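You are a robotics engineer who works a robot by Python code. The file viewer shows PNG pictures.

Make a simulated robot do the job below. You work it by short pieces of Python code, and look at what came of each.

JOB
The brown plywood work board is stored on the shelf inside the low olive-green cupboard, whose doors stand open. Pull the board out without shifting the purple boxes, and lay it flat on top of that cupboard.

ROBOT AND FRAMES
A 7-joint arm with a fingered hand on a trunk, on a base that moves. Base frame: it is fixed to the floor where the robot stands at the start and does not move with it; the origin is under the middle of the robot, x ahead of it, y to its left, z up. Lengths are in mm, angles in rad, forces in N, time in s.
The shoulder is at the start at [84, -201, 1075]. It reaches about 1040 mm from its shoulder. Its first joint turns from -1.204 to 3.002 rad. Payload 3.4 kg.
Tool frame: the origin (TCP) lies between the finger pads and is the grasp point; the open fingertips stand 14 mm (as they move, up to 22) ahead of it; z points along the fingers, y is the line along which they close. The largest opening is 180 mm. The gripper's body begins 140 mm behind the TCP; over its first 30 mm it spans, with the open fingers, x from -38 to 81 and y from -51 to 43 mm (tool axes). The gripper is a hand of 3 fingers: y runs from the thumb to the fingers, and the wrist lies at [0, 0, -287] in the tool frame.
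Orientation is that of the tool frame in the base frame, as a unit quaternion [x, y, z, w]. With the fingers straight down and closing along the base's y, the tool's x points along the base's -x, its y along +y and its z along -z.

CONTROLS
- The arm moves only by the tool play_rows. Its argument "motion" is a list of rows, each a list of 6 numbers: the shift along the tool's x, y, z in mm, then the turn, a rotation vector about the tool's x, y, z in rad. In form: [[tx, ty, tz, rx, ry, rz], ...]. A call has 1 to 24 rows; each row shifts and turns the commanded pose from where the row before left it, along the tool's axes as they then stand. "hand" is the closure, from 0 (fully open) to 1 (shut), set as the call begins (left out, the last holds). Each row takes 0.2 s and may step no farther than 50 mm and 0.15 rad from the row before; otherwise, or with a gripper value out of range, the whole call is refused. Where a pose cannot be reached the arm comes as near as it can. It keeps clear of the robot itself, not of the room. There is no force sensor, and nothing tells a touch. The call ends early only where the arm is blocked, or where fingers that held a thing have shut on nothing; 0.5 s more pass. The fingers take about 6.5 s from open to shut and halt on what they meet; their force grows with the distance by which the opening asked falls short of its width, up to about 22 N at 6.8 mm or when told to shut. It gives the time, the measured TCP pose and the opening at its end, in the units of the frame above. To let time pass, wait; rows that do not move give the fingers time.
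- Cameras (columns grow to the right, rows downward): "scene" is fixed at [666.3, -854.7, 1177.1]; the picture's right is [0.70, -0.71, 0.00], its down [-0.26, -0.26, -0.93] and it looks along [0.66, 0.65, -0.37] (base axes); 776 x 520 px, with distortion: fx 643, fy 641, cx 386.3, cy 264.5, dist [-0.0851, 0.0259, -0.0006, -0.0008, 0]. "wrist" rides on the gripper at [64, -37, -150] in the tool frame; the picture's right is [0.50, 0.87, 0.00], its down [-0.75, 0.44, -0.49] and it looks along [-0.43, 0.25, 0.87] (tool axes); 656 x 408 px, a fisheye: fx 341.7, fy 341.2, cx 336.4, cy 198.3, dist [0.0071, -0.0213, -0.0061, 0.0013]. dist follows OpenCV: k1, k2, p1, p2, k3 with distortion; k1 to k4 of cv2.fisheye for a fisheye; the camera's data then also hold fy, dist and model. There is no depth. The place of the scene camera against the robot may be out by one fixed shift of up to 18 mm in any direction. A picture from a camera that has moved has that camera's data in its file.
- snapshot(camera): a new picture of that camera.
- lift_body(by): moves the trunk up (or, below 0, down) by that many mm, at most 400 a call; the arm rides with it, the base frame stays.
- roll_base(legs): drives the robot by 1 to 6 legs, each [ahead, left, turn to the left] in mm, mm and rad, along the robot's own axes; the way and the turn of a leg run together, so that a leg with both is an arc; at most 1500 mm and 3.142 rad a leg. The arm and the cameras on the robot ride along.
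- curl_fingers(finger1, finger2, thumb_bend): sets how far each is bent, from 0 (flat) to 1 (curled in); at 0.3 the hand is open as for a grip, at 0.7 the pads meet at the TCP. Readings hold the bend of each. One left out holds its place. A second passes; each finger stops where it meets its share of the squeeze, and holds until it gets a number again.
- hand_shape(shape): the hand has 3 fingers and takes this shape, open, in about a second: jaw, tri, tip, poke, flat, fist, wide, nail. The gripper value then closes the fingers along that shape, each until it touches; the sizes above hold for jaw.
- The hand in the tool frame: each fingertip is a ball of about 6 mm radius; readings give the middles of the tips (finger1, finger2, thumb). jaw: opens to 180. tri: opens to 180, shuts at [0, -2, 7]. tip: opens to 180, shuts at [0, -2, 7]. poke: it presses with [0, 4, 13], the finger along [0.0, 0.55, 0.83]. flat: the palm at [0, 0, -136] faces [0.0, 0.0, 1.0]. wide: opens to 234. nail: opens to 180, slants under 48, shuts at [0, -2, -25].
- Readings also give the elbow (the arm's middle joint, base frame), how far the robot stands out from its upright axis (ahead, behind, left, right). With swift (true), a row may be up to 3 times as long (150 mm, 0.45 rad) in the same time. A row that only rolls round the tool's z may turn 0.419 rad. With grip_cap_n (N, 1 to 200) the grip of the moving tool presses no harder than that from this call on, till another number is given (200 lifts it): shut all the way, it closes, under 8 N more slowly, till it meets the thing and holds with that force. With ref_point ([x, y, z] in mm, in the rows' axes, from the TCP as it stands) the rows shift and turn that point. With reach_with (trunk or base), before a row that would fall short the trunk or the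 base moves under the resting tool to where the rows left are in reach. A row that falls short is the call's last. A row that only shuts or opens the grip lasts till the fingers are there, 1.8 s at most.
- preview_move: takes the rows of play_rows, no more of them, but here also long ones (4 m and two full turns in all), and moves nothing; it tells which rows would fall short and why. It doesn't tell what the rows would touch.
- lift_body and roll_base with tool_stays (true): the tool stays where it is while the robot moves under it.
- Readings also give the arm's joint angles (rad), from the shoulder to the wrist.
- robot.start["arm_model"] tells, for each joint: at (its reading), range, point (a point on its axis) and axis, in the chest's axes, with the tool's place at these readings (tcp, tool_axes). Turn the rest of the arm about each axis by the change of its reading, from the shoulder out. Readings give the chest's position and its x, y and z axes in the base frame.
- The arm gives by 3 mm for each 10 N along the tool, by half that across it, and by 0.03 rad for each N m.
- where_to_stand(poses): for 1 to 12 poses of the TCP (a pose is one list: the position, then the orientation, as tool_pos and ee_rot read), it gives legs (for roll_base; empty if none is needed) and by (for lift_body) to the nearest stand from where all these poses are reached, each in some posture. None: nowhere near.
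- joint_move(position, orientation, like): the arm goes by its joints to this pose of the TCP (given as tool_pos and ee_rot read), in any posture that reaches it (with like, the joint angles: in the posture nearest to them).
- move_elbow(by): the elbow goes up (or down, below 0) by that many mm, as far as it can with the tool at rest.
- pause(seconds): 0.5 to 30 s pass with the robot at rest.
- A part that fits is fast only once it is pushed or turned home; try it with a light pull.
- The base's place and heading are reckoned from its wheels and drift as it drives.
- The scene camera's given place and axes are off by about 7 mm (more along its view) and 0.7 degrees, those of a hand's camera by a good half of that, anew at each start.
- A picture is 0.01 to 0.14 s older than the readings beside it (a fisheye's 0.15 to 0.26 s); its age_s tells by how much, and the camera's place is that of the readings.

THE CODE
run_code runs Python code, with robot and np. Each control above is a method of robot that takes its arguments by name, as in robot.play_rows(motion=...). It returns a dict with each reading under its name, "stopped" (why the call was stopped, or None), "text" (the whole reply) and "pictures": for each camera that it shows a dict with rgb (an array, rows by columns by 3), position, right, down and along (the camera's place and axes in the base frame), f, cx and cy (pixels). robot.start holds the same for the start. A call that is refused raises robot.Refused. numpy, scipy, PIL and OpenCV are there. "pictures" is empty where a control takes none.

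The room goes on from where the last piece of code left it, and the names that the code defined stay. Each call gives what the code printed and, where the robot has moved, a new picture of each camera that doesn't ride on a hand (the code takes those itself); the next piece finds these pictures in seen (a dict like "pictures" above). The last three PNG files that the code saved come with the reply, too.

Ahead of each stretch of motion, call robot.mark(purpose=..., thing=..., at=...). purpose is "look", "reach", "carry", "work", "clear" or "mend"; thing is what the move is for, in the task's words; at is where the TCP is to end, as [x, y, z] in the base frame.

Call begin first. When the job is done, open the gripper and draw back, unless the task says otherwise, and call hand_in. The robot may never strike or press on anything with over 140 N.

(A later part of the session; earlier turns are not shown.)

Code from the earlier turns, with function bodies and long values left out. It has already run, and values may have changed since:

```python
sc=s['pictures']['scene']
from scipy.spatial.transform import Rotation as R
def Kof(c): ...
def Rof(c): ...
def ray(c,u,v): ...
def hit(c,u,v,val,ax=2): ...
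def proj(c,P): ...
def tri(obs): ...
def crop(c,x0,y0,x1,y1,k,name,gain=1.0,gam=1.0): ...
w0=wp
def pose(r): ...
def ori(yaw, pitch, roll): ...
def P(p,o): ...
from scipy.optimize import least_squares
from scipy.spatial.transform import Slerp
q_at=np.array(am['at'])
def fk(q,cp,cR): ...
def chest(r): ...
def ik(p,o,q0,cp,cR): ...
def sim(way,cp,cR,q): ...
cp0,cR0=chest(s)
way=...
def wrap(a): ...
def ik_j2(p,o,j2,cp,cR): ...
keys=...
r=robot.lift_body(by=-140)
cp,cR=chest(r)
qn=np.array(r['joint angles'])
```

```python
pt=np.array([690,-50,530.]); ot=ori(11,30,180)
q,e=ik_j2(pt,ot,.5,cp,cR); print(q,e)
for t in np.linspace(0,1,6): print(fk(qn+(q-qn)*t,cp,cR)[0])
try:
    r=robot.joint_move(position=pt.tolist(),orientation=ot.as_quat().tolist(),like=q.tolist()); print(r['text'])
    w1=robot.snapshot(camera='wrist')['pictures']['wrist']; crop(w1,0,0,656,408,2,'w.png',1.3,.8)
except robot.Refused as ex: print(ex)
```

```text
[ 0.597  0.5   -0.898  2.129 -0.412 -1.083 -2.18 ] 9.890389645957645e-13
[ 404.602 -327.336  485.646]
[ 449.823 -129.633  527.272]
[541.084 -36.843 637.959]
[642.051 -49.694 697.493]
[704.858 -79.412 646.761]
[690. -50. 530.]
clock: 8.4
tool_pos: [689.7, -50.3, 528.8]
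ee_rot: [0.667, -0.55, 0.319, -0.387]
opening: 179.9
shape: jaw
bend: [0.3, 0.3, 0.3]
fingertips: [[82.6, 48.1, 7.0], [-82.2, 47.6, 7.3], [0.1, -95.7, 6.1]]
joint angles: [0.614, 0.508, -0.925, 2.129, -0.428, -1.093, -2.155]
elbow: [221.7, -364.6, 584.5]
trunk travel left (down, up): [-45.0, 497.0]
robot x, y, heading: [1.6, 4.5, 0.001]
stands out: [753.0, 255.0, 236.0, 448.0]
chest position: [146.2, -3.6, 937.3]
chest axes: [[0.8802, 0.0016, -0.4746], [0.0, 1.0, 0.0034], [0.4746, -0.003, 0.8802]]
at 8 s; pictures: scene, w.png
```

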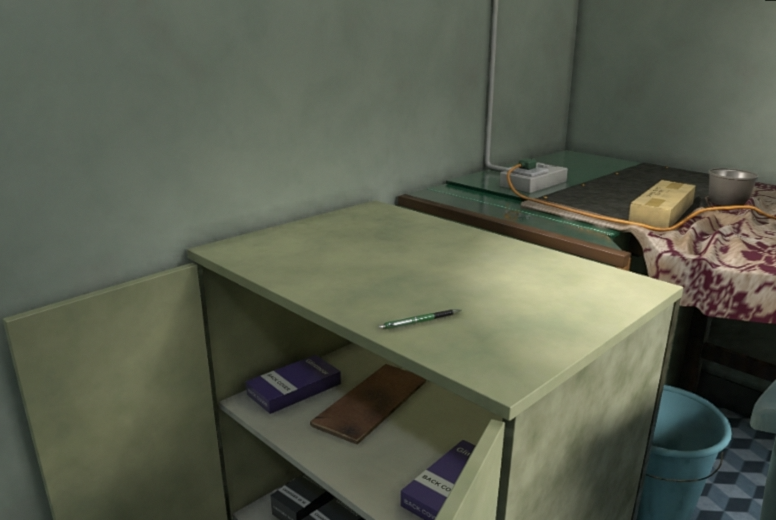

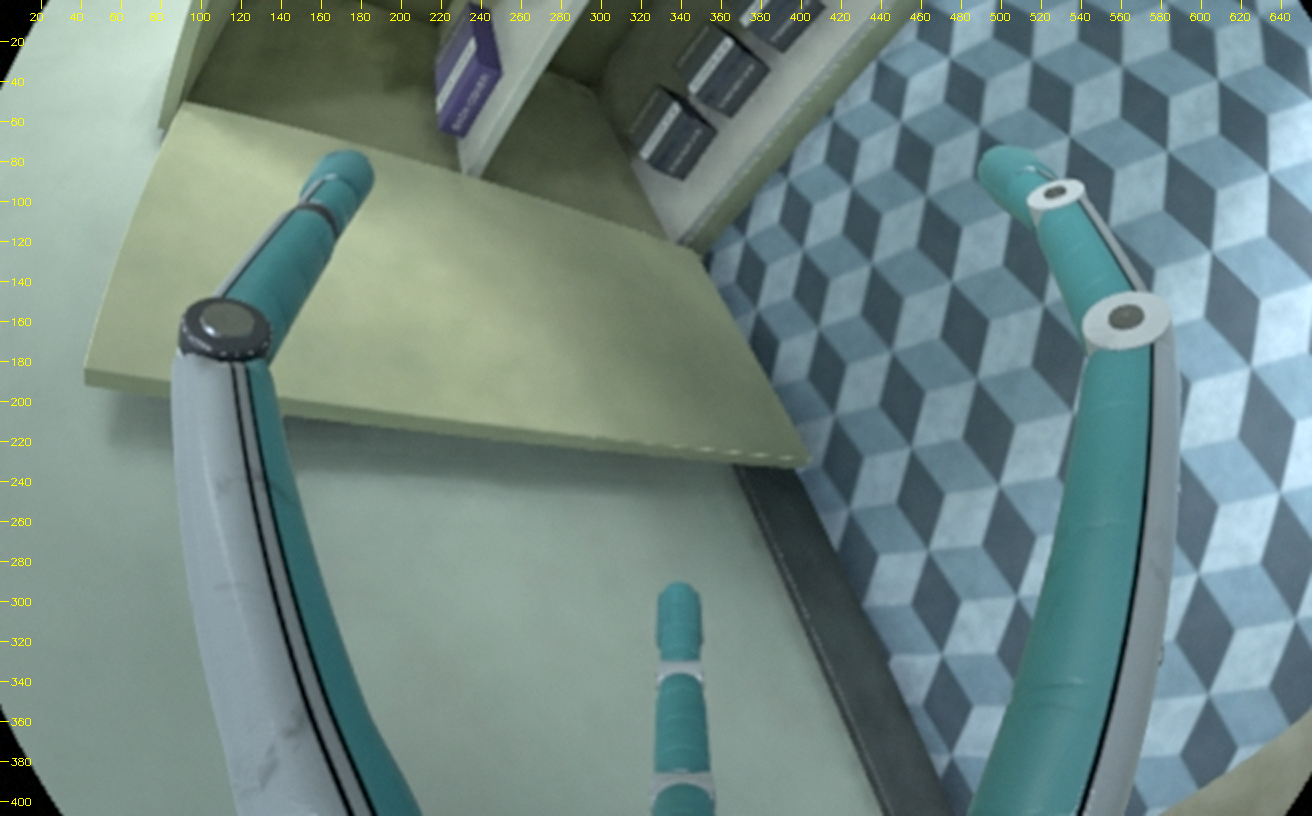

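```python
a=tri([(sc,219,402),(w1,235,86)]);print('shelf corner',a)
b=tri([(sc,5,322),(w1,42,183)]);print('door top',b)
print('door hinge top',tri([(sc,196,265),(w1,92,50)]))
print('top corner',tri([(sc,186.5,250),(w1,79,63)]))
print('box',tri([(sc,270,413),(w1,250,34)]))
print('door foot',tri([(w0,414,296),(w1,404,227)]))
if abs(a[0][2]-400)<30 and b[0][0]>830:
    r=robot.roll_base(legs=[[490,-30,0]]); print(r['text'])
    w2=robot.snapshot(camera='wrist')['pictures']['wrist']; crop(w2,0,0,656,408,2,'w.png',1.3,.8)
```

```text
shelf corner (array([1252.602,  231.098,  381.641]), [np.float64(4.930582319574753), np.float64(4.930582319574695)])
door top (array([882.824, 220.065, 714.412]), [np.float64(4.283111733650992), np.float64(4.283111733650827)])
door hinge top (array([1235.215,  225.911,  713.3  ]), [np.float64(2.629265330714434), np.float64(2.629265330714297)])
top corner (array([1237.216,  262.176,  735.26 ]), [np.float64(2.162369642491398), np.float64(2.1623696424911927)])
box (array([1304.35 ,  117.275,  389.461]), [np.float64(0.3224929084257915), np.float64(0.3224929084257938)])
door foot (array([903.23 , 236.528,  18.01 ]), [np.float64(5.847060617456215), np.float64(5.8470606174559405)])
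clock: 11.4
tool_pos: [1174.0, -74.4, 530.1]
ee_rot: [0.669, -0.549, 0.316, -0.388]
opening: 179.9
shape: jaw
bend: [0.3, 0.3, 0.3]
fingertips: [[82.6, 48.1, 7.0], [-82.2, 47.6, 7.3], [0.1, -95.7, 6.1]]
joint angles: [0.616, 0.506, -0.927, 2.133, -0.422, -1.1, -2.157]
elbow: [705.6, -392.7, 585.4]
trunk travel left (down, up): [-45.0, 497.0]
robot x, y, heading: [481.9, -29.7, 0.003]
stands out: [753.0, 278.0, 243.0, 448.0]
chest position: [628.2, -30.5, 938.2]
chest axes: [[0.8804, 0.0064, -0.4743], [-0.0054, 1.0, 0.0035], [0.4743, -0.0005, 0.8804]]
at 11 s; pictures: scene, w.png
```

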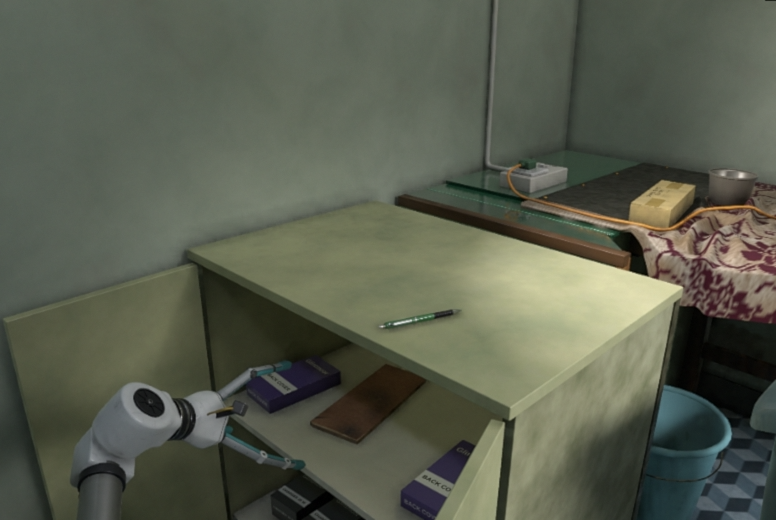

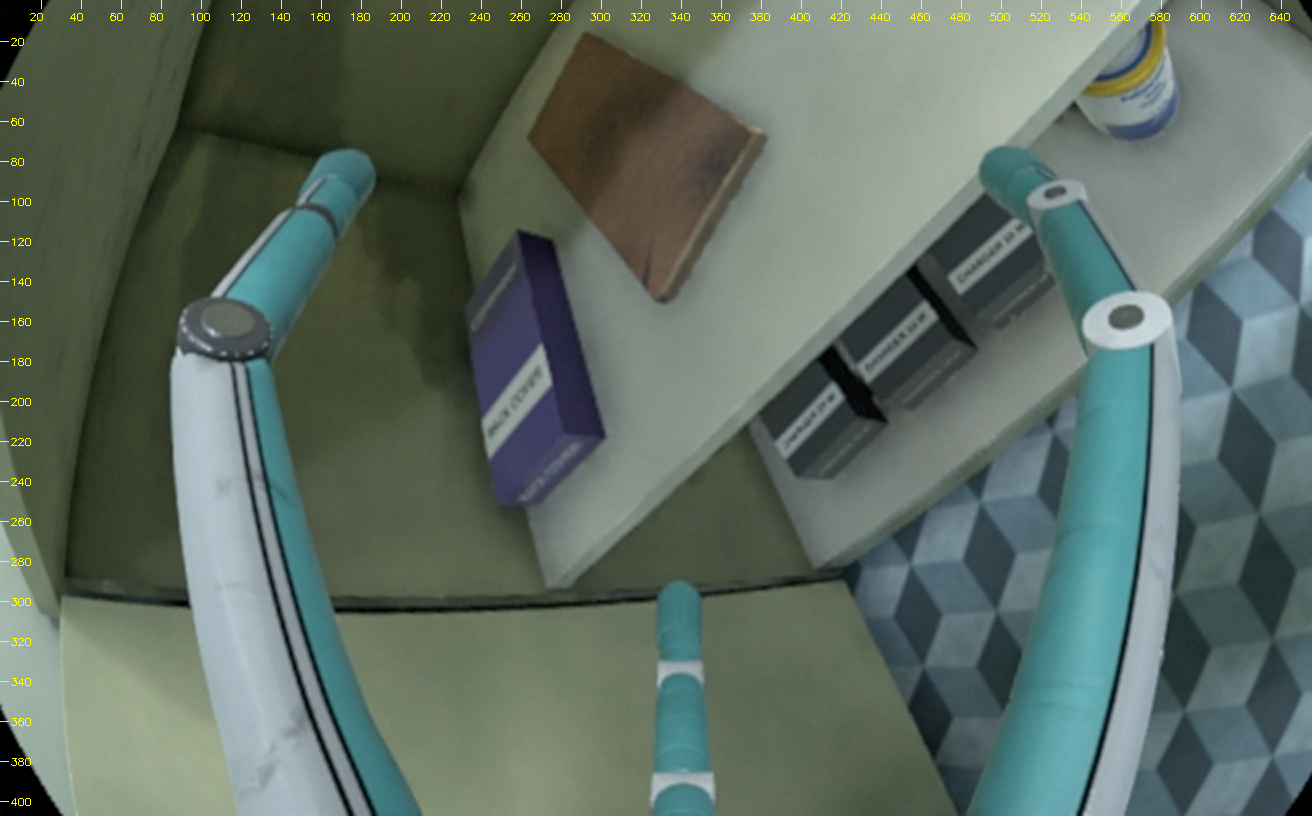

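```python
s2=seen['scene']; r2=r
p2,R2=pose(r2)
def toolcam(w,r):
    p,o=pose(r); c=dict(w); c['position']=o.inv().apply(w['position']-p)
    for k in ('right','down','along'): c[k]=o.inv().apply(w[k])
    return c
ct=toolcam(w2,r2); print(ct['position'],ct['right'],ct['down'],ct['along'])
tips=p2+R2.apply(r2['fingertips']); print(tips,proj(s2,tips),proj(w2,tips))
crop(w2,220,0,420,160,6,'a.png',1.3,.8)
crop(s2,200,340,440,490,6,'b.png',1.6,.8)
crop(w2,220,160,440,310,6,'c.png',1.3,.8)
```

```text
[  62.84   -38.532 -150.753] [ 0.501  0.866 -0.002] [-0.754  0.435 -0.491] [-0.424  0.248  0.871]
[[1172.663 -158.77   484.655]
 [1140.701    2.899  485.469]
 [1226.061  -64.305  609.996]] [[300.275 465.816]
 [229.09  431.539]
 [286.345 367.303]] [[505.478  89.133]
 [338.726 302.268]
 [171.628  87.822]]
at 11 s; pictures: a.png, b.png, c.png
```

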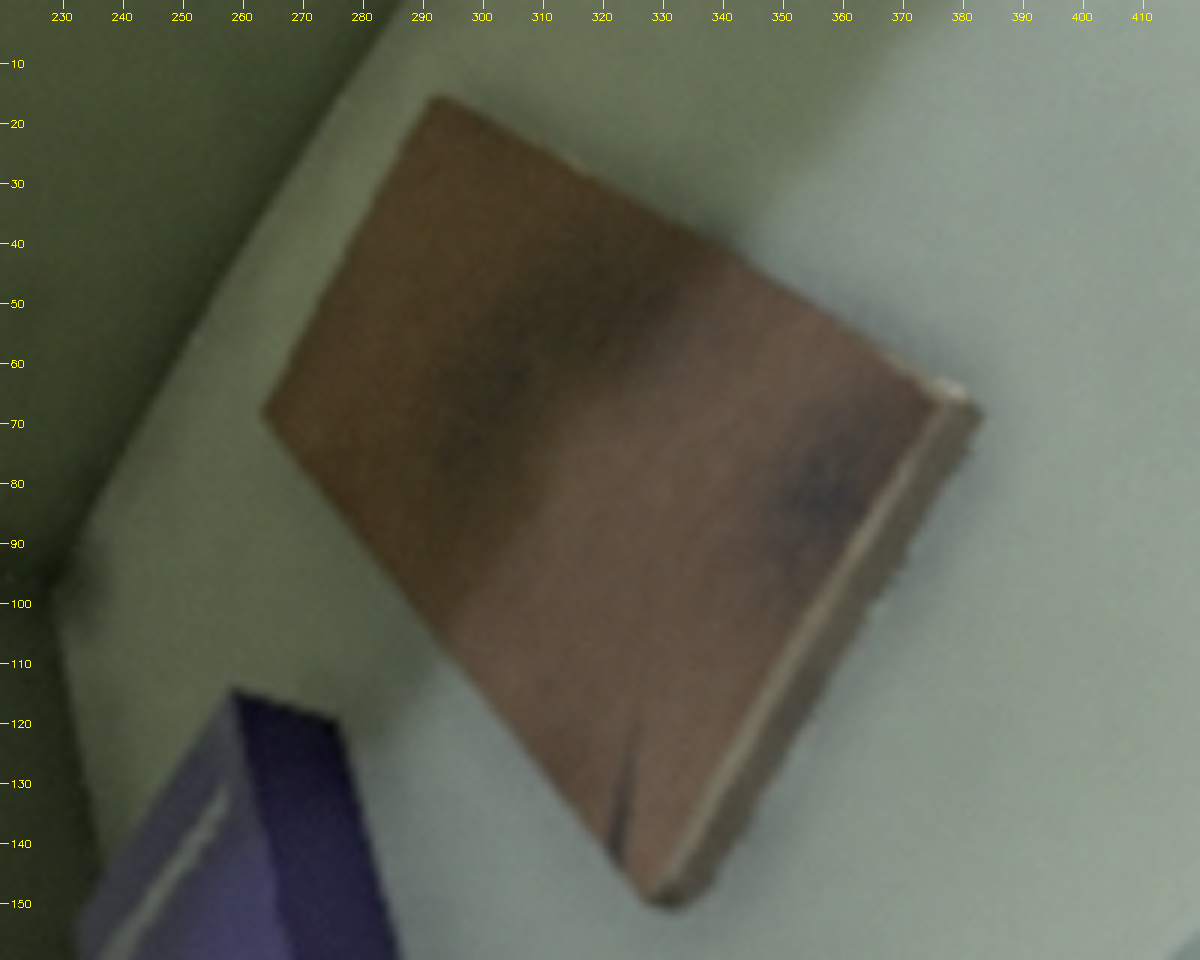

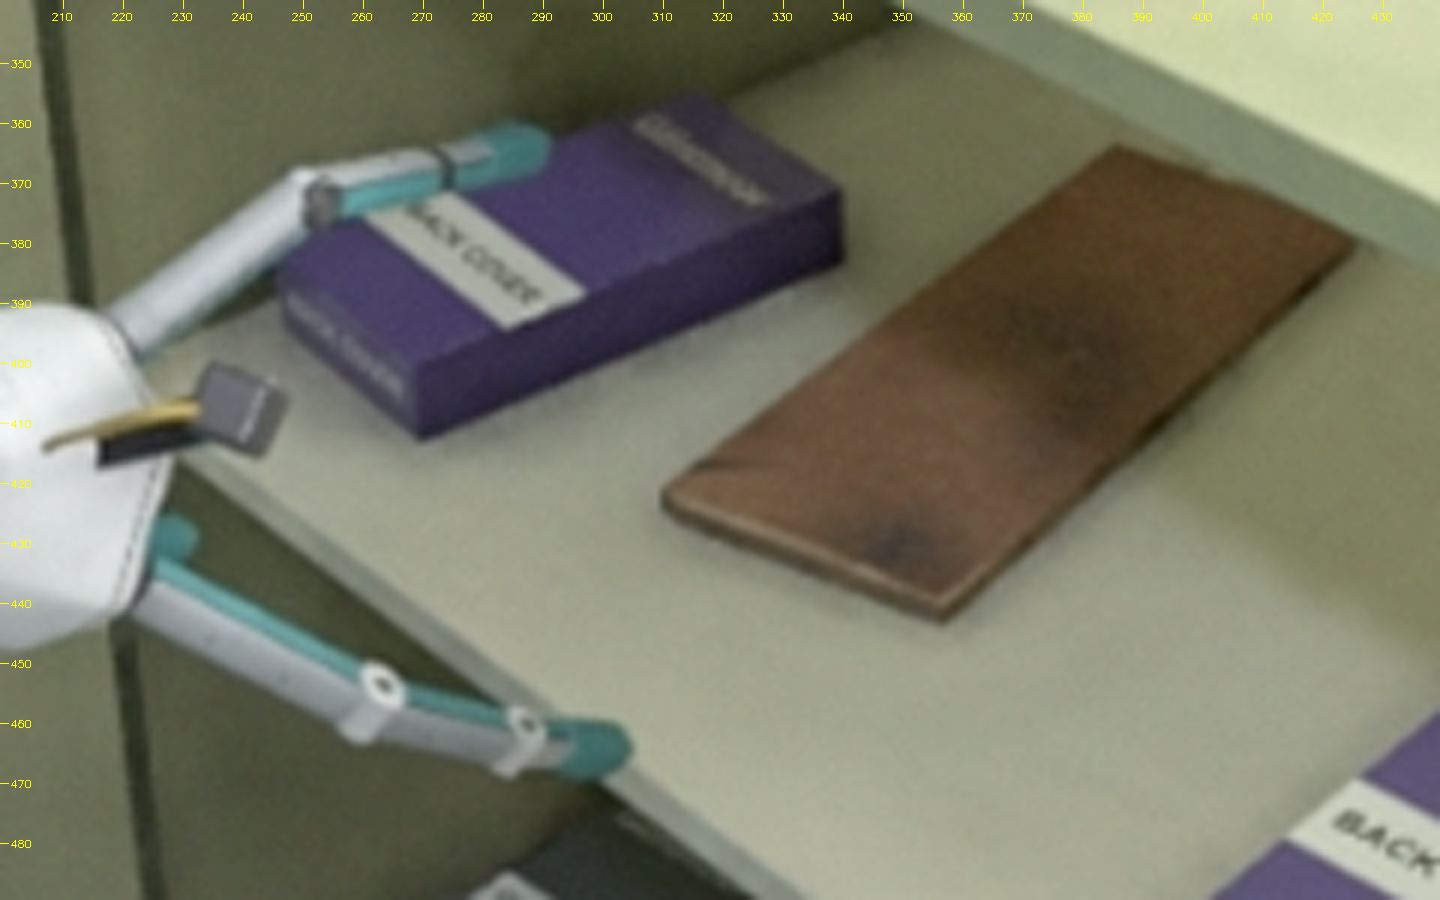

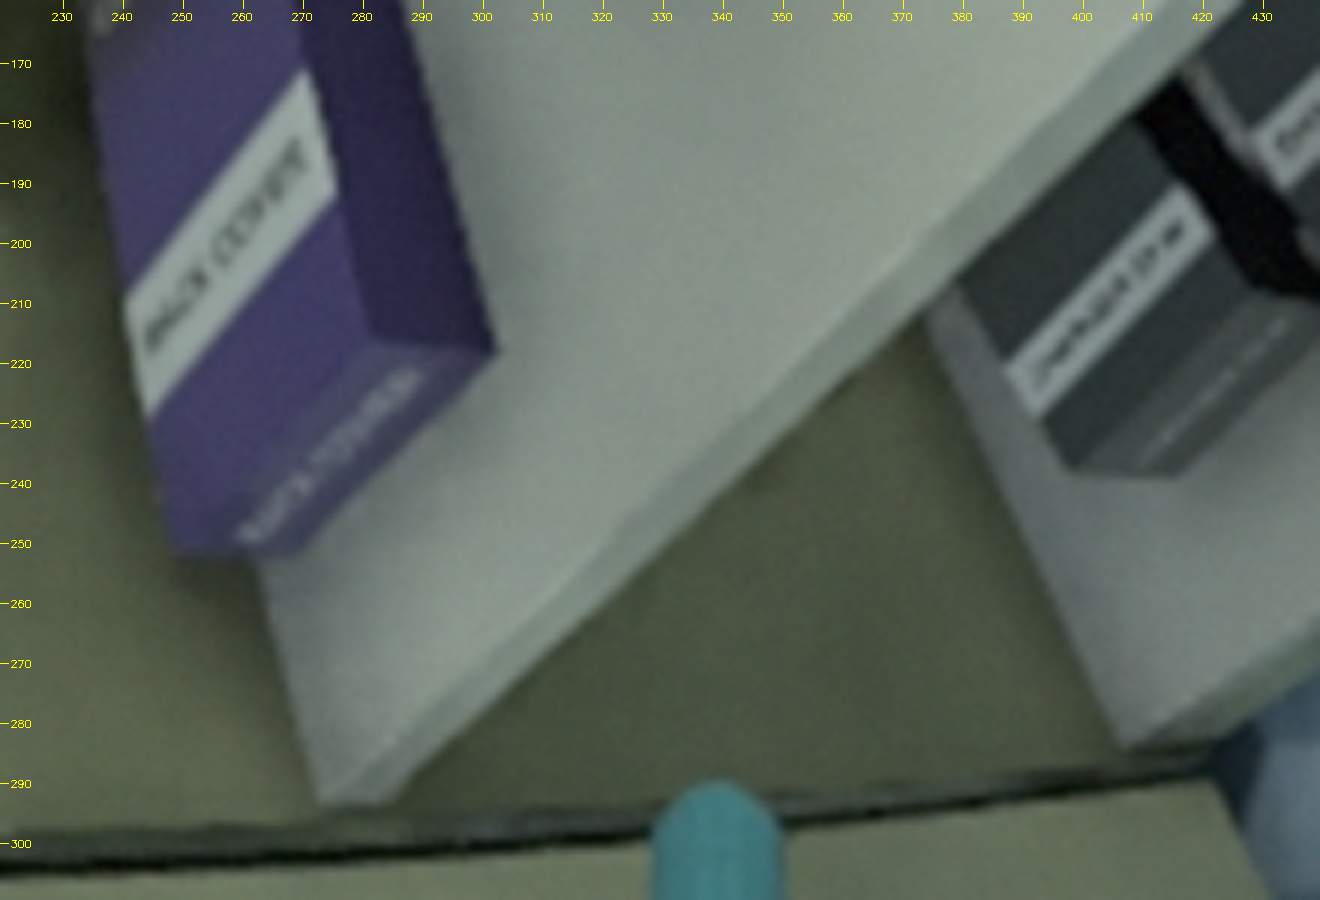

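```python
def adj(c,x):
    d=dict(c); d['position']=c['position']+x[:3]; Q=R.from_rotvec(x[3:6])
    for k in ('right','down','along'): d[k]=Q.apply(c[k])
    return d
def corners(cx,cy,yaw,L,W,z):
    u=np.array([np.cos(yaw),np.sin(yaw),0]);v=np.array([-u[1],u[0],0]);c=np.array([cx,cy,z])
    return np.array([c-u*L/2+v*W/2,c-u*L/2-v*W/2,c+u*L/2-v*W/2,c+u*L/2+v*W/2])
def res(x):
    S=adj(s2,x[0:6]);Wc=adj(w2,x[6:12]); cx,cy,yaw,L,W,zs,t=x[12:19]
    C=corners(cx,cy,yaw,L,W,zs+t); Cb=C-[0,0,t]
    h=x[25]
    pts=np.array([*C,Cb[1],[x[19],x[20],zs],[x[19],x[20],zs+h],[x[21],x[22],zs],[x[21],x[22],zs+h],[x[23],x[24],zs]])
    so=[(309.3,421.3),(357,440.3),(426.3,379.3),(385.7,363),(357,444),(269.8,413),(269,400),(340.5,383),(339.7,371),(218.5,402)]
    wo=[(328.3,151),(378.7,63.7),(292.3,14.3),(262.7,68.3),(384.3,68),(303,218),(281,216),(275.7,119.3),(258.3,114),(272.7,293.3)]
    return np.r_[(proj(S,pts)-so).ravel()/.6,(proj(Wc,pts)-wo).ravel()/.7,(proj(S,tips)-[(301,464),(228.7,429),(287.3,364.3)]).ravel()/.7,x[0:3]/10,x[3:6]/.01,x[6:9]/2.5,x[9:12]/.006]
x0=np.r_[np.zeros(12),1480,-10,.19,280,115,390,9,1304,117,1490,130,1252,231,35]
f=least_squares(res,x0,x_scale='jac'); x=f.x
print(x,f.cost); print(np.sqrt(np.diag(np.linalg.inv(f.jac.T@f.jac))))
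xs=x[:6].copy(); S=adj(s2,xs);Wc=adj(w2,x[6:12]); zs=x[17]
print('edge',hit(S,372,519,zs),hit(S,300,464,zs),hit(Wc,413,160,zs),hit(Wc,350,221,zs))
print('thick',hit(Wc,284,293.5,x[23],0))
print(corners(*x[12:17],zs+x[18]))
print('top corner',tri([(S,186.5,250),(Wc,21,306)]))
```

```text
[  -2.559    4.808  -11.831   -0.003   -0.011    0.004   -0.908   -0.155
   -0.912    0.001    0.001   -0.002 1492.068    3.637    0.211  281.751
  117.08   381.339    8.456 1306.874  121.741 1492.879  108.148 1252.937
  235.066   32.74 ] 18.68749902231177
[6.481 5.678 5.83  0.005 0.005 0.005 1.786 2.187 1.973 0.004 0.004 0.004
 4.371 3.443 0.006 3.268 1.288 3.34  0.981 3.083 4.403 4.699 4.433 2.975
 5.633 0.917]
edge [1245.711 -250.791  381.339] [1249.041  -53.431  381.339] [1251.03   -50.2    381.339] [1251.836   50.542  381.339]
thick [1252.937  235.831  362.184]
[[1342.053   31.359  389.795]
 [1366.586  -83.122  389.795]
 [1642.082  -24.085  389.795]
 [1617.55    90.395  389.795]]
top corner (array([1231.322,  259.849,  731.804]), [np.float64(1.0885904763439738), np.float64(1.0885904763439906)])
at 11 s; pictures: none, as the robot has not moved
```

```python
def rows_of(p,o,seq):
    out=[]
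    for p1,o1 in seq:
        out.append([*map(float,o.inv().apply(p1-p)),*map(float,(o.inv()*o1).as_rotvec())]); p,o=p1,o1
    return out
def ease(t): return .35*t+.65*(3*t*t-2*t**3)
def bez(ps,t):
    ps=[np.array(p,float) for p in ps]
    while len(ps)>1: ps=[a+(b-a)*t for a,b in zip(ps,ps[1:])]
    return ps[0]
def curve(p,o,ctrl,o1,n):
    sl=Slerp([0,1],R.concatenate([o,o1]))
    return [(bez([p]+ctrl,ease(t)),sl(min(1,ease(t)))) for t in np.linspace(0,1,n+1)[1:]]
def look(name='w.png'):
    w=robot.snapshot(camera='wrist')['pictures']['wrist']; crop(w,0,0,656,408,2,name,1.3,.8); return w
od=ori(12,30,180); ub=np.array([np.cos(.21),np.sin(.21),0])
cpt=np.array([1492,3.6,390+6])+ub*4
pc=cpt-od.apply([0,19,15]); print(pc)
p,o=pose(r)
rows=rows_of(p,o,curve(p,o,[pc+[-110,-24,70],pc+[0,0,20]],od,19))
pv=robot.preview_move(motion=rows); print(pv['text'])
```

```text
[1492.498    3.708  419.954]
every row is in reach
fingertips at the last pose, as now bent (base frame): [[1492.0, -82.0, 396.0], [1458.0, 81.0, 396.0], [1546.0, 15.0, 521.0]]
at 11 s; pictures: scene
```

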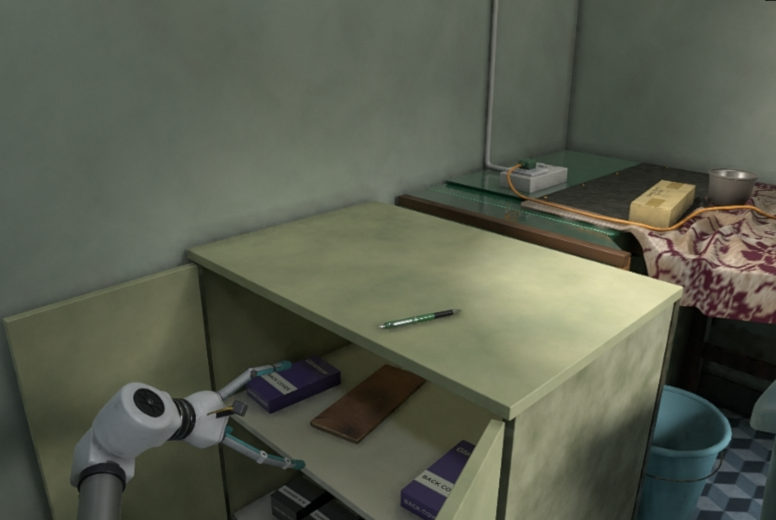

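```python
robot.mark(purpose='reach',thing='brown plywood work board',at=pc.tolist())
r=robot.play_rows(motion=rows,hand=0.64); print(r['text']); r3=r
w3=look(); s3=robot.snapshot(camera='scene')['pictures']['scene']
p,o=pose(r); tips3=p+o.apply(r['fingertips']); print(tips3,proj(S,tips3))
crop(s3,260,330,460,460,6,'b.png',1.6,.8)
```

```text
clock: 16.3
tool_pos: [1491.9, 4.0, 440.8]
ee_rot: [0.671, -0.548, 0.314, -0.388]
opening: 65.4
shape: jaw
bend: [0.56, 0.56, 0.55]
fingertips: [[33.8, 18.9, 7.1], [-32.9, 20.0, 6.3], [0.5, -39.4, 6.8]]
joint angles: [1.257, -0.03, -0.925, 0.677, -0.328, -0.414, -2.061]
elbow: [920.7, -191.4, 667.7]
joints allow a turn about the tool's z of: [5.934, -2.269]
trunk travel left (down, up): [-45.0, 497.0]
robot x, y, heading: [481.6, -29.8, 0.003]
stands out: [1045.0, 277.0, 243.0, 272.0]
chest position: [630.9, -28.7, 938.6]
chest axes: [[0.8796, 0.0056, -0.4757], [-0.0053, 1.0, 0.002], [0.4757, 0.0008, 0.8796]]
[[1495.442  -29.702  420.758]
 [1480.753   35.374  420.465]
 [1517.141    8.573  471.473]] [[384.021 391.649]
 [358.017 382.689]
 [378.754 360.817]]
at 16 s; pictures: scene, w.png, b.png
```

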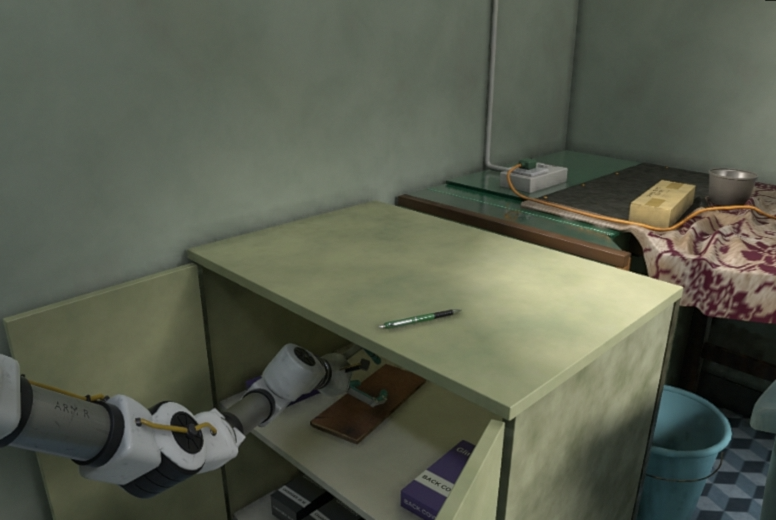

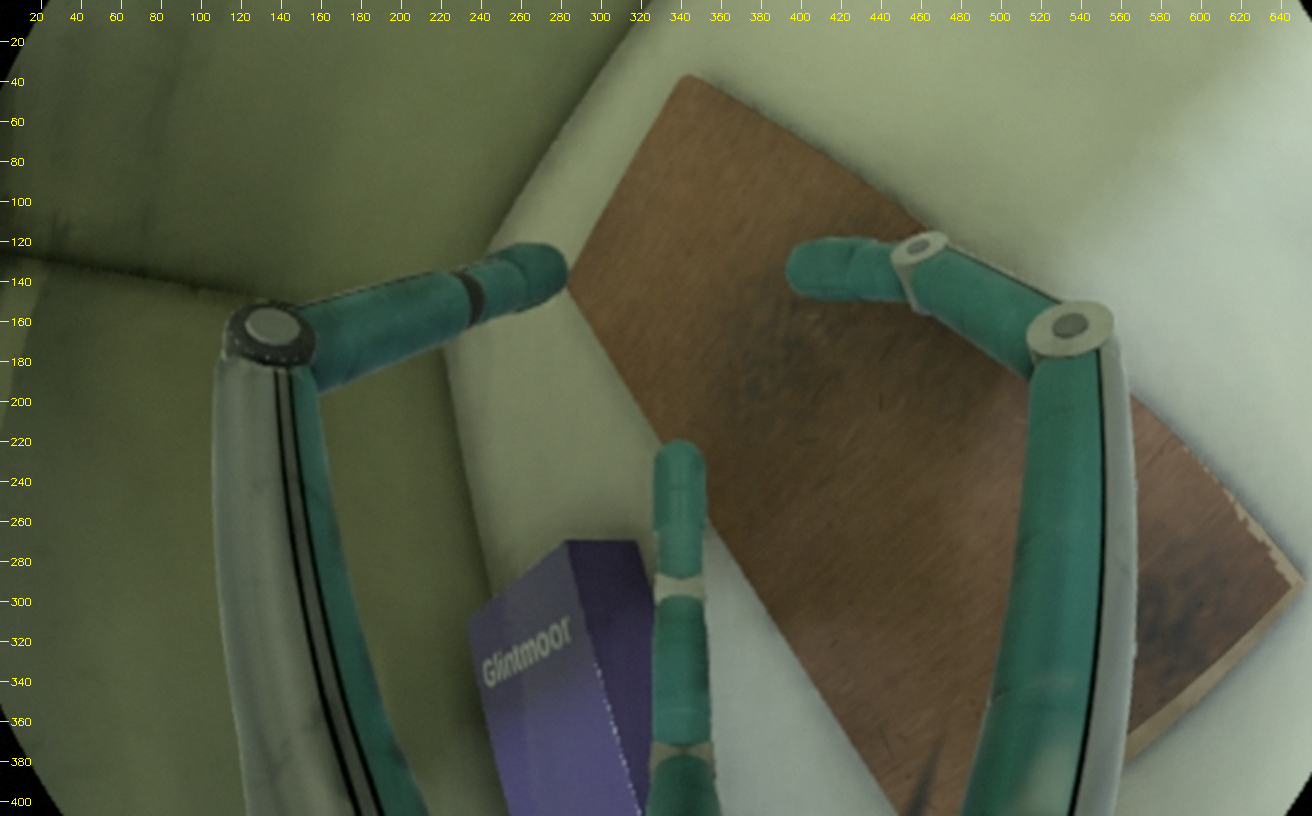

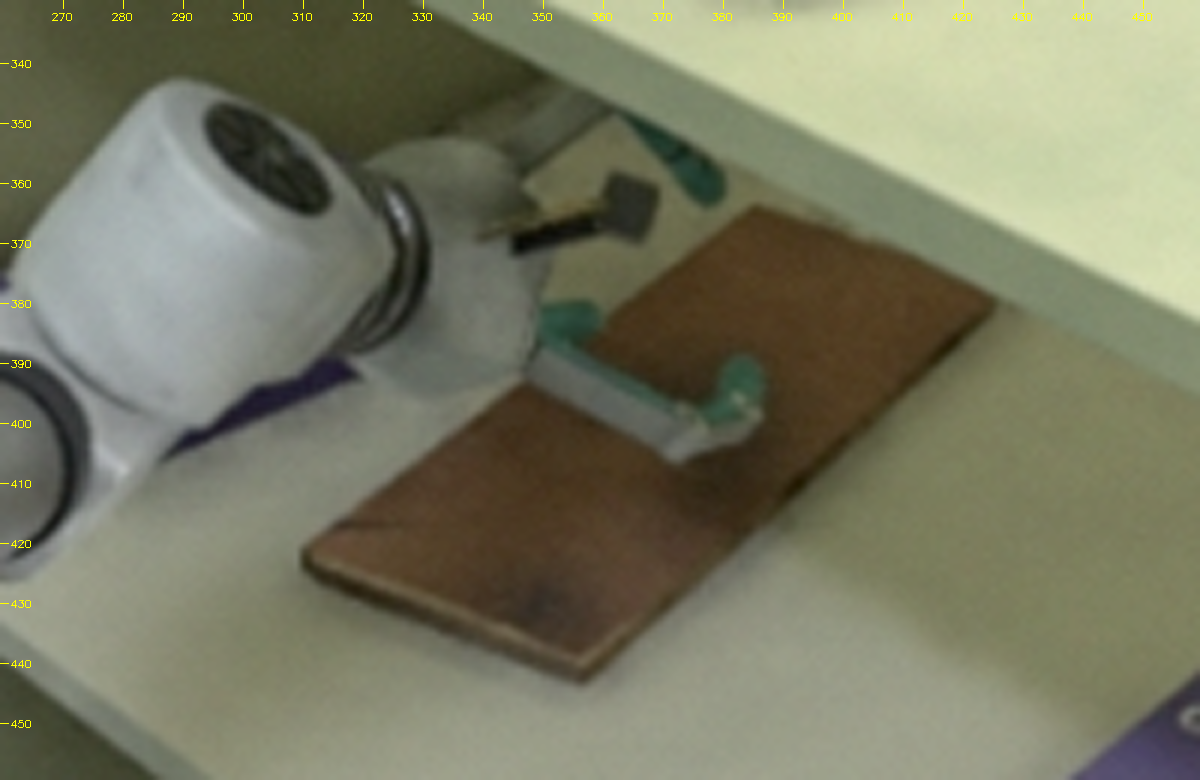

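```python
ct=toolcam(w3,r3); print(ct['position'],ct['right'],ct['down'],ct['along'],proj(w3,tips3))
for n,(u,v) in dict(tip=(268,136),dip=(235,147),pip=(137,171),low=(168,400)).items(): print(n,hit(ct,u,v,0,0))
print(proj(adj(w3,x[6:12]),corners(*x[12:17],zs+x[18])))
def res2(x):
    S=adj(s2,x[0:6]);W3=adj(adj(w3,x[6:12]),x[26:32]); cx,cy,yaw,L,W,zs,t=x[12:19]
    C=corners(cx,cy,yaw,L,W,zs+t)
    pts=[C[1],C[2],C[3],[x[21],x[22],zs],[x[21],x[22],zs+x[25]]]
    wo=[(652,290),(342,34),(282,141),(318,269.5),(282.5,269)]
    return np.r_[res(x),(proj(W3,pts)-wo).ravel()/1.2,(proj(S,tips3)-[(383.3,392),(356.5,382.5),(377.3,360.5)]).ravel()/.7,x[26:29]/1.2,x[29:32]/.003]
f=least_squares(res2,np.r_[x[:26],np.zeros(6)],x_scale='jac'); x=f.x
print(x,f.cost); print(np.sqrt(np.diag(np.linalg.inv(f.jac.T@f.jac))))
xs=x[:6].copy(); S=adj(s2,xs);Wc=adj(w2,x[6:12]); zs=x[17]; bL,bW,bt=x[15],x[16],x[18]
print('edge',hit(S,372,519,zs),hit(S,300,464,zs),hit(Wc,413,160,zs),hit(Wc,350,221,zs))
```

```text
[  63.966  -37.953 -148.762] [0.503 0.865 0.002] [-0.752  0.438 -0.492] [-0.426  0.245  0.871] [[406.946 138.762]
 [339.622 237.515]
 [268.95  137.816]]
tip [  0.    -40.272   9.548]
dip [  0.    -50.288 -18.215]
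pip [  0.    -71.934 -64.178]
low [   0.     -36.297 -124.22 ]
[[471.479 447.925]
 [658.064 304.343]
 [343.268  34.325]
 [280.409 146.391]]
[  -9.539    1.62    -6.213   -0.004   -0.012   -0.      -1.001    1.718
   -1.058    0.       0.002   -0.005 1499.391    6.877    0.209  286.243
  118.383  376.2      8.497 1311.493  127.291 1499.892  112.436 1257.065
  242.331   33.36    -0.871    0.43     0.715    0.001    0.      -0.   ] 24.309076811087607
[3.336 4.638 4.623 0.004 0.003 0.003 1.662 1.883 1.803 0.004 0.003 0.003
 2.177 2.123 0.004 1.849 0.863 2.025 0.929 1.97  2.751 2.295 2.632 2.135
 3.691 0.771 1.056 0.952 0.973 0.003 0.003 0.002]
edge [1248.779 -249.505  376.2  ] [1252.699  -49.877  376.2  ] [1254.2   -47.18  376.2 ] [1255.271   55.314  376.2  ]
at 16 s; pictures: none, as the robot has not moved
```

```python
cpt=np.array([1499.4,6.9,388.5])+ub*4
pc=cpt-od.apply([0.4,19.5,6.7]); print(pc)
p,o=pose(r)
robot.mark(purpose='reach',thing='brown plywood work board',at=pc.tolist())
r=robot.play_rows(motion=rows_of(p,o,curve(p,o,[pc+[0,0,9],pc],od,5))); print(r['text']); r4=r
w4=look(); s4=robot.snapshot(camera='scene')['pictures']['scene']
p,o=pose(r); tips4=p+o.apply(r['fingertips']); print(tips4,proj(S,tips4),(od.inv()*o).as_rotvec())
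crop(s4,260,330,460,460,6,'b.png',1.6,.8)
```

```text
[1507.09     8.946  408.737]
clock: 17.7
tool_pos: [1507.5, 8.7, 419.4]
ee_rot: [0.672, -0.543, 0.317, -0.391]
opening: 65.4
shape: jaw
bend: [0.56, 0.56, 0.55]
fingertips: [[33.8, 18.9, 7.1], [-32.9, 20.0, 6.3], [0.5, -39.4, 6.8]]
joint angles: [1.354, -0.145, -0.895, 0.265, -0.766, -0.173, -1.632]
elbow: [942.5, -146.9, 702.6]
out of reach, approached as far as the arm can: row 3 (row 3: the arm is stretched; short by 4.0 mm and 0.0 rad)
joints allow a turn about the tool's z of: [5.061, -2.443]
trunk travel left (down, up): [-45.0, 497.0]
robot x, y, heading: [481.6, -29.8, 0.003]
stands out: [1059.0, 277.0, 243.0, 270.0]
chest position: [631.0, -28.5, 938.6]
chest axes: [[0.8795, 0.0055, -0.4759], [-0.0053, 1.0, 0.0017], [0.4759, 0.001, 0.8795]]
[[1511.501  -25.038  399.505]
 [1496.339   39.927  398.848]
 [1532.381   13.556  450.323]] [[386.382 396.263]
 [360.703 387.652]
 [380.788 366.089]] [ 0.008 -0.    -0.002]
at 18 s; pictures: scene, w.png, b.png
```

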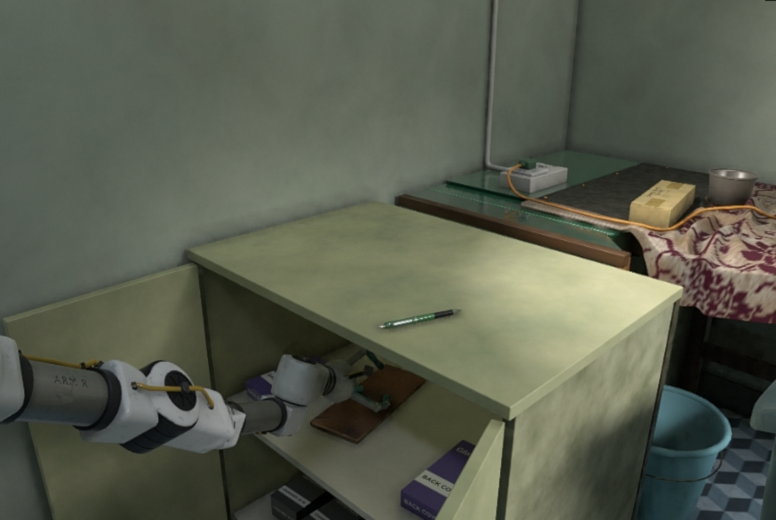

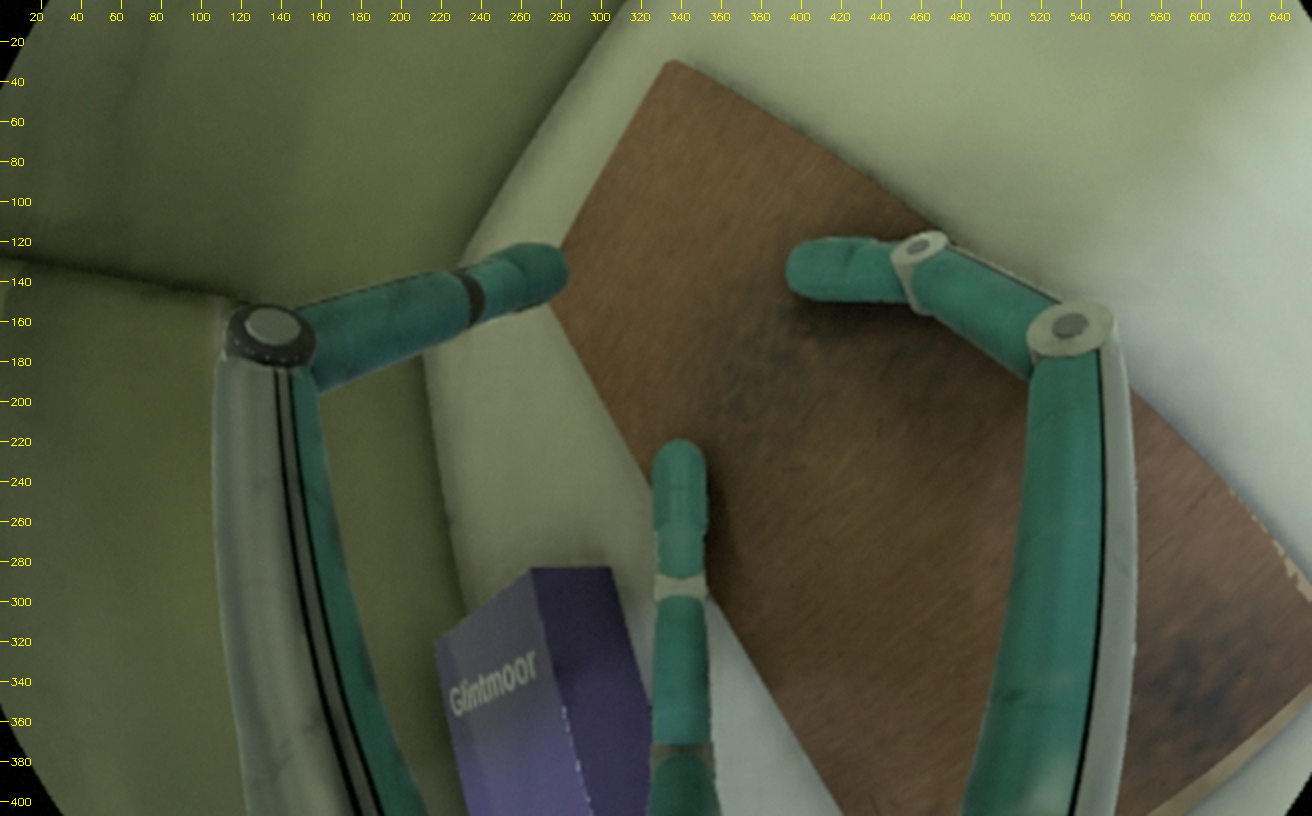

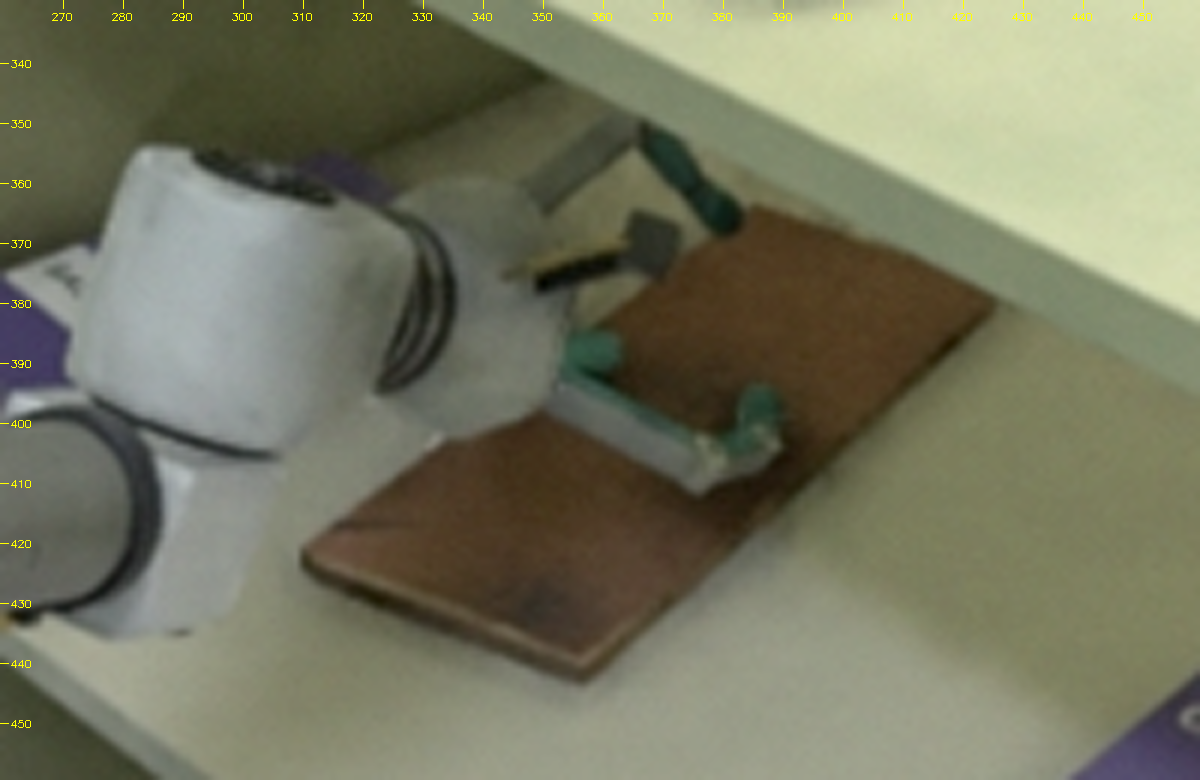

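```python
cpt=np.array([1499.4,6.9,388.5])-ub*11
pc=cpt-od.apply([0.4,19.5,6.7]); print(pc)
p,o=pose(r)
rows=rows_of(p,o,curve(p,o,[pc+[0,0,8],pc],od,4))
pv=robot.preview_move(motion=rows); print(pv['text'])
if pv['text'].startswith('every row'):
    robot.mark(purpose='reach',thing='brown plywood work board',at=pc.tolist())
    r=robot.play_rows(motion=rows); print(r['text']); r5=r
    w5=look(); s5=robot.snapshot(camera='scene')['pictures']['scene']
    p,o=pose(r); tips5=p+o.apply(r['fingertips']); print(tips5,proj(S,tips5),(od.inv()*o).as_rotvec())
    crop(s5,260,330,460,460,6,'b.png',1.6,.8)
```

```text
[1492.42     5.819  408.737]
every row is in reach
fingertips at the last pose, as now bent (base frame): [[1493.0, -30.0, 390.0], [1479.0, 36.0, 390.0], [1514.0, 10.0, 440.0]]
clock: 19.1
tool_pos: [1490.1, 4.9, 413.0]
ee_rot: [0.675, -0.543, 0.316, -0.387]
opening: 63.5
shape: jaw
bend: [0.56, 0.57, 0.55]
fingertips: [[34.0, 17.4, 6.8], [-33.0, 15.9, 7.1], [0.5, -39.4, 6.8]]
joint angles: [1.257, -0.105, -0.819, 0.482, -0.552, -0.279, -1.957]
elbow: [924.7, -166.1, 670.8]
joints allow a turn about the tool's z of: [5.934, -2.443]
trunk travel left (down, up): [-45.0, 497.0]
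robot x, y, heading: [481.6, -29.8, 0.003]
stands out: [1042.0, 277.0, 243.0, 268.0]
chest position: [629.0, -28.8, 937.9]
chest axes: [[0.8803, 0.0055, -0.4745], [-0.0053, 1.0, 0.0018], [0.4745, 0.0009, 0.8803]]
[[1494.522  -29.046  394.749]
 [1481.394   36.669  395.474]
 [1515.207    9.998  443.7  ]] [[382.148 401.91 ]
 [356.79  392.078]
 [376.35  372.109]] [-0.001  0.001 -0.007]
at 19 s; pictures: scene, w.png, b.png
```

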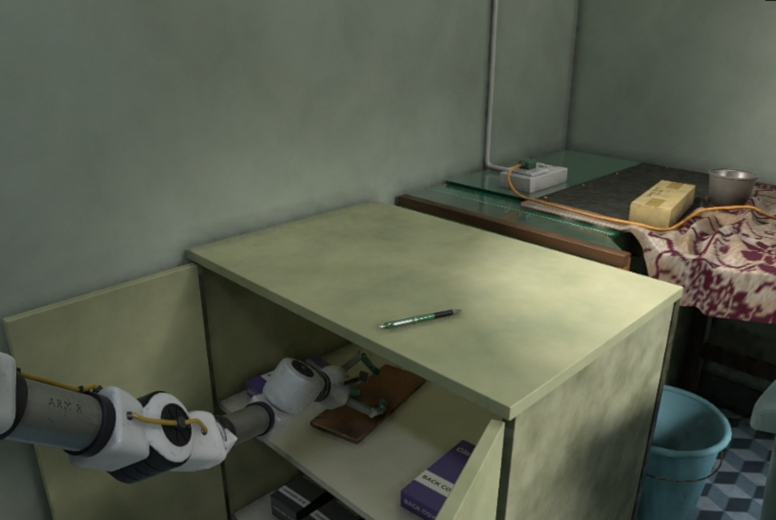

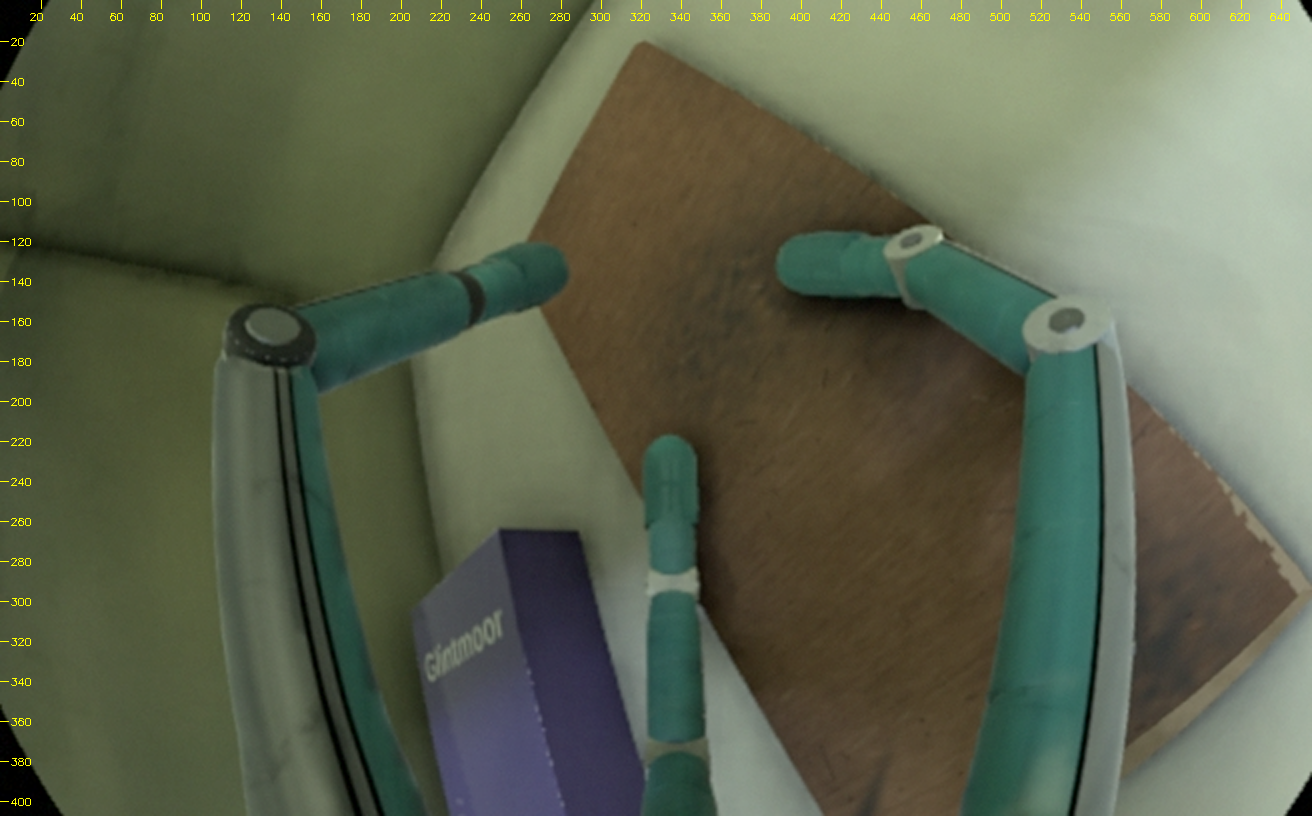

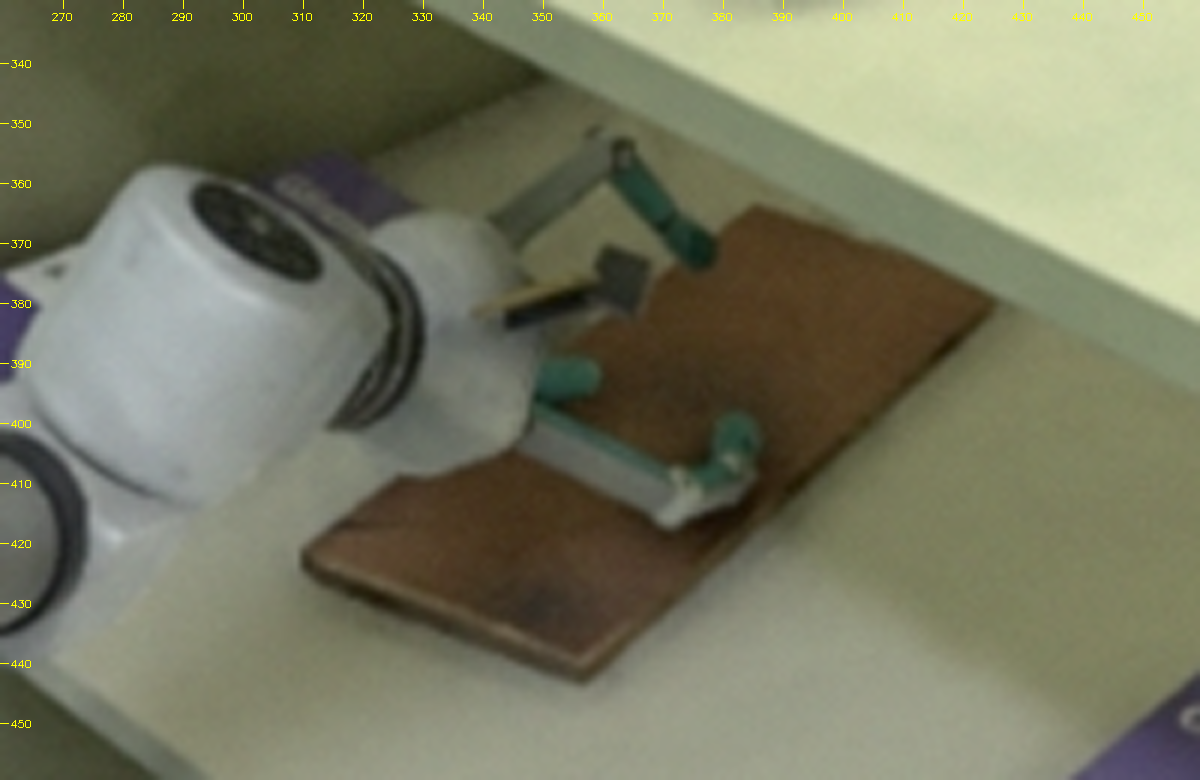

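```python
pd=pc-ub*212
rows=rows_of(pc,od,curve(pc,od,[pd],od,14))
pv=robot.preview_move(motion=rows); print(pv['text'])
if pv['text'].startswith('every row'):
    robot.mark(purpose='work',thing='brown plywood work board',at=pd.tolist())
    r=robot.play_rows(motion=rows); print(r['text']); r6=r
    w6=look(); s6=robot.snapshot(camera='scene')['pictures']['scene']
    p,o=pose(r); tips6=p+o.apply(r['fingertips']); print(tips6,proj(S,tips6),(od.inv()*o).as_rotvec())
    crop(s6,210,370,430,520,6,'b.png',1.6,.8)
```

```text
every row is in reach
fingertips at the last pose, as now bent (base frame): [[1286.0, -74.0, 393.0], [1273.0, -8.0, 394.0], [1307.0, -35.0, 441.0]]
clock: 23.1
tool_pos: [1280.5, -39.1, 411.3]
ee_rot: [0.675, -0.544, 0.314, -0.386]
opening: 65.7
shape: jaw
bend: [0.55, 0.55, 0.55]
fingertips: [[33.4, 18.6, 6.7], [-33.8, 20.3, 6.2], [0.5, -39.4, 6.8]]
joint angles: [0.721, 0.279, -0.859, 1.545, -0.483, -0.724, -2.122]
elbow: [751.9, -310.7, 565.5]
joints allow a turn about the tool's z of: [6.283, -2.269]
trunk travel left (down, up): [-45.0, 497.0]
robot x, y, heading: [481.6, -29.8, 0.003]
stands out: [833.0, 278.0, 243.0, 367.0]
chest position: [628.8, -29.2, 937.3]
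chest axes: [[0.8796, 0.006, -0.4756], [-0.0053, 1.0, 0.0027], [0.4756, 0.0001, 0.8797]]
[[1284.023  -72.584  391.992]
 [1268.633   -7.163  390.511]
 [1305.749  -34.058  441.893]] [[320.097 455.455]
 [292.348 444.326]
 [315.043 420.463]] [-0.005 -0.    -0.005]
at 23 s; pictures: scene, w.png, b.png
```

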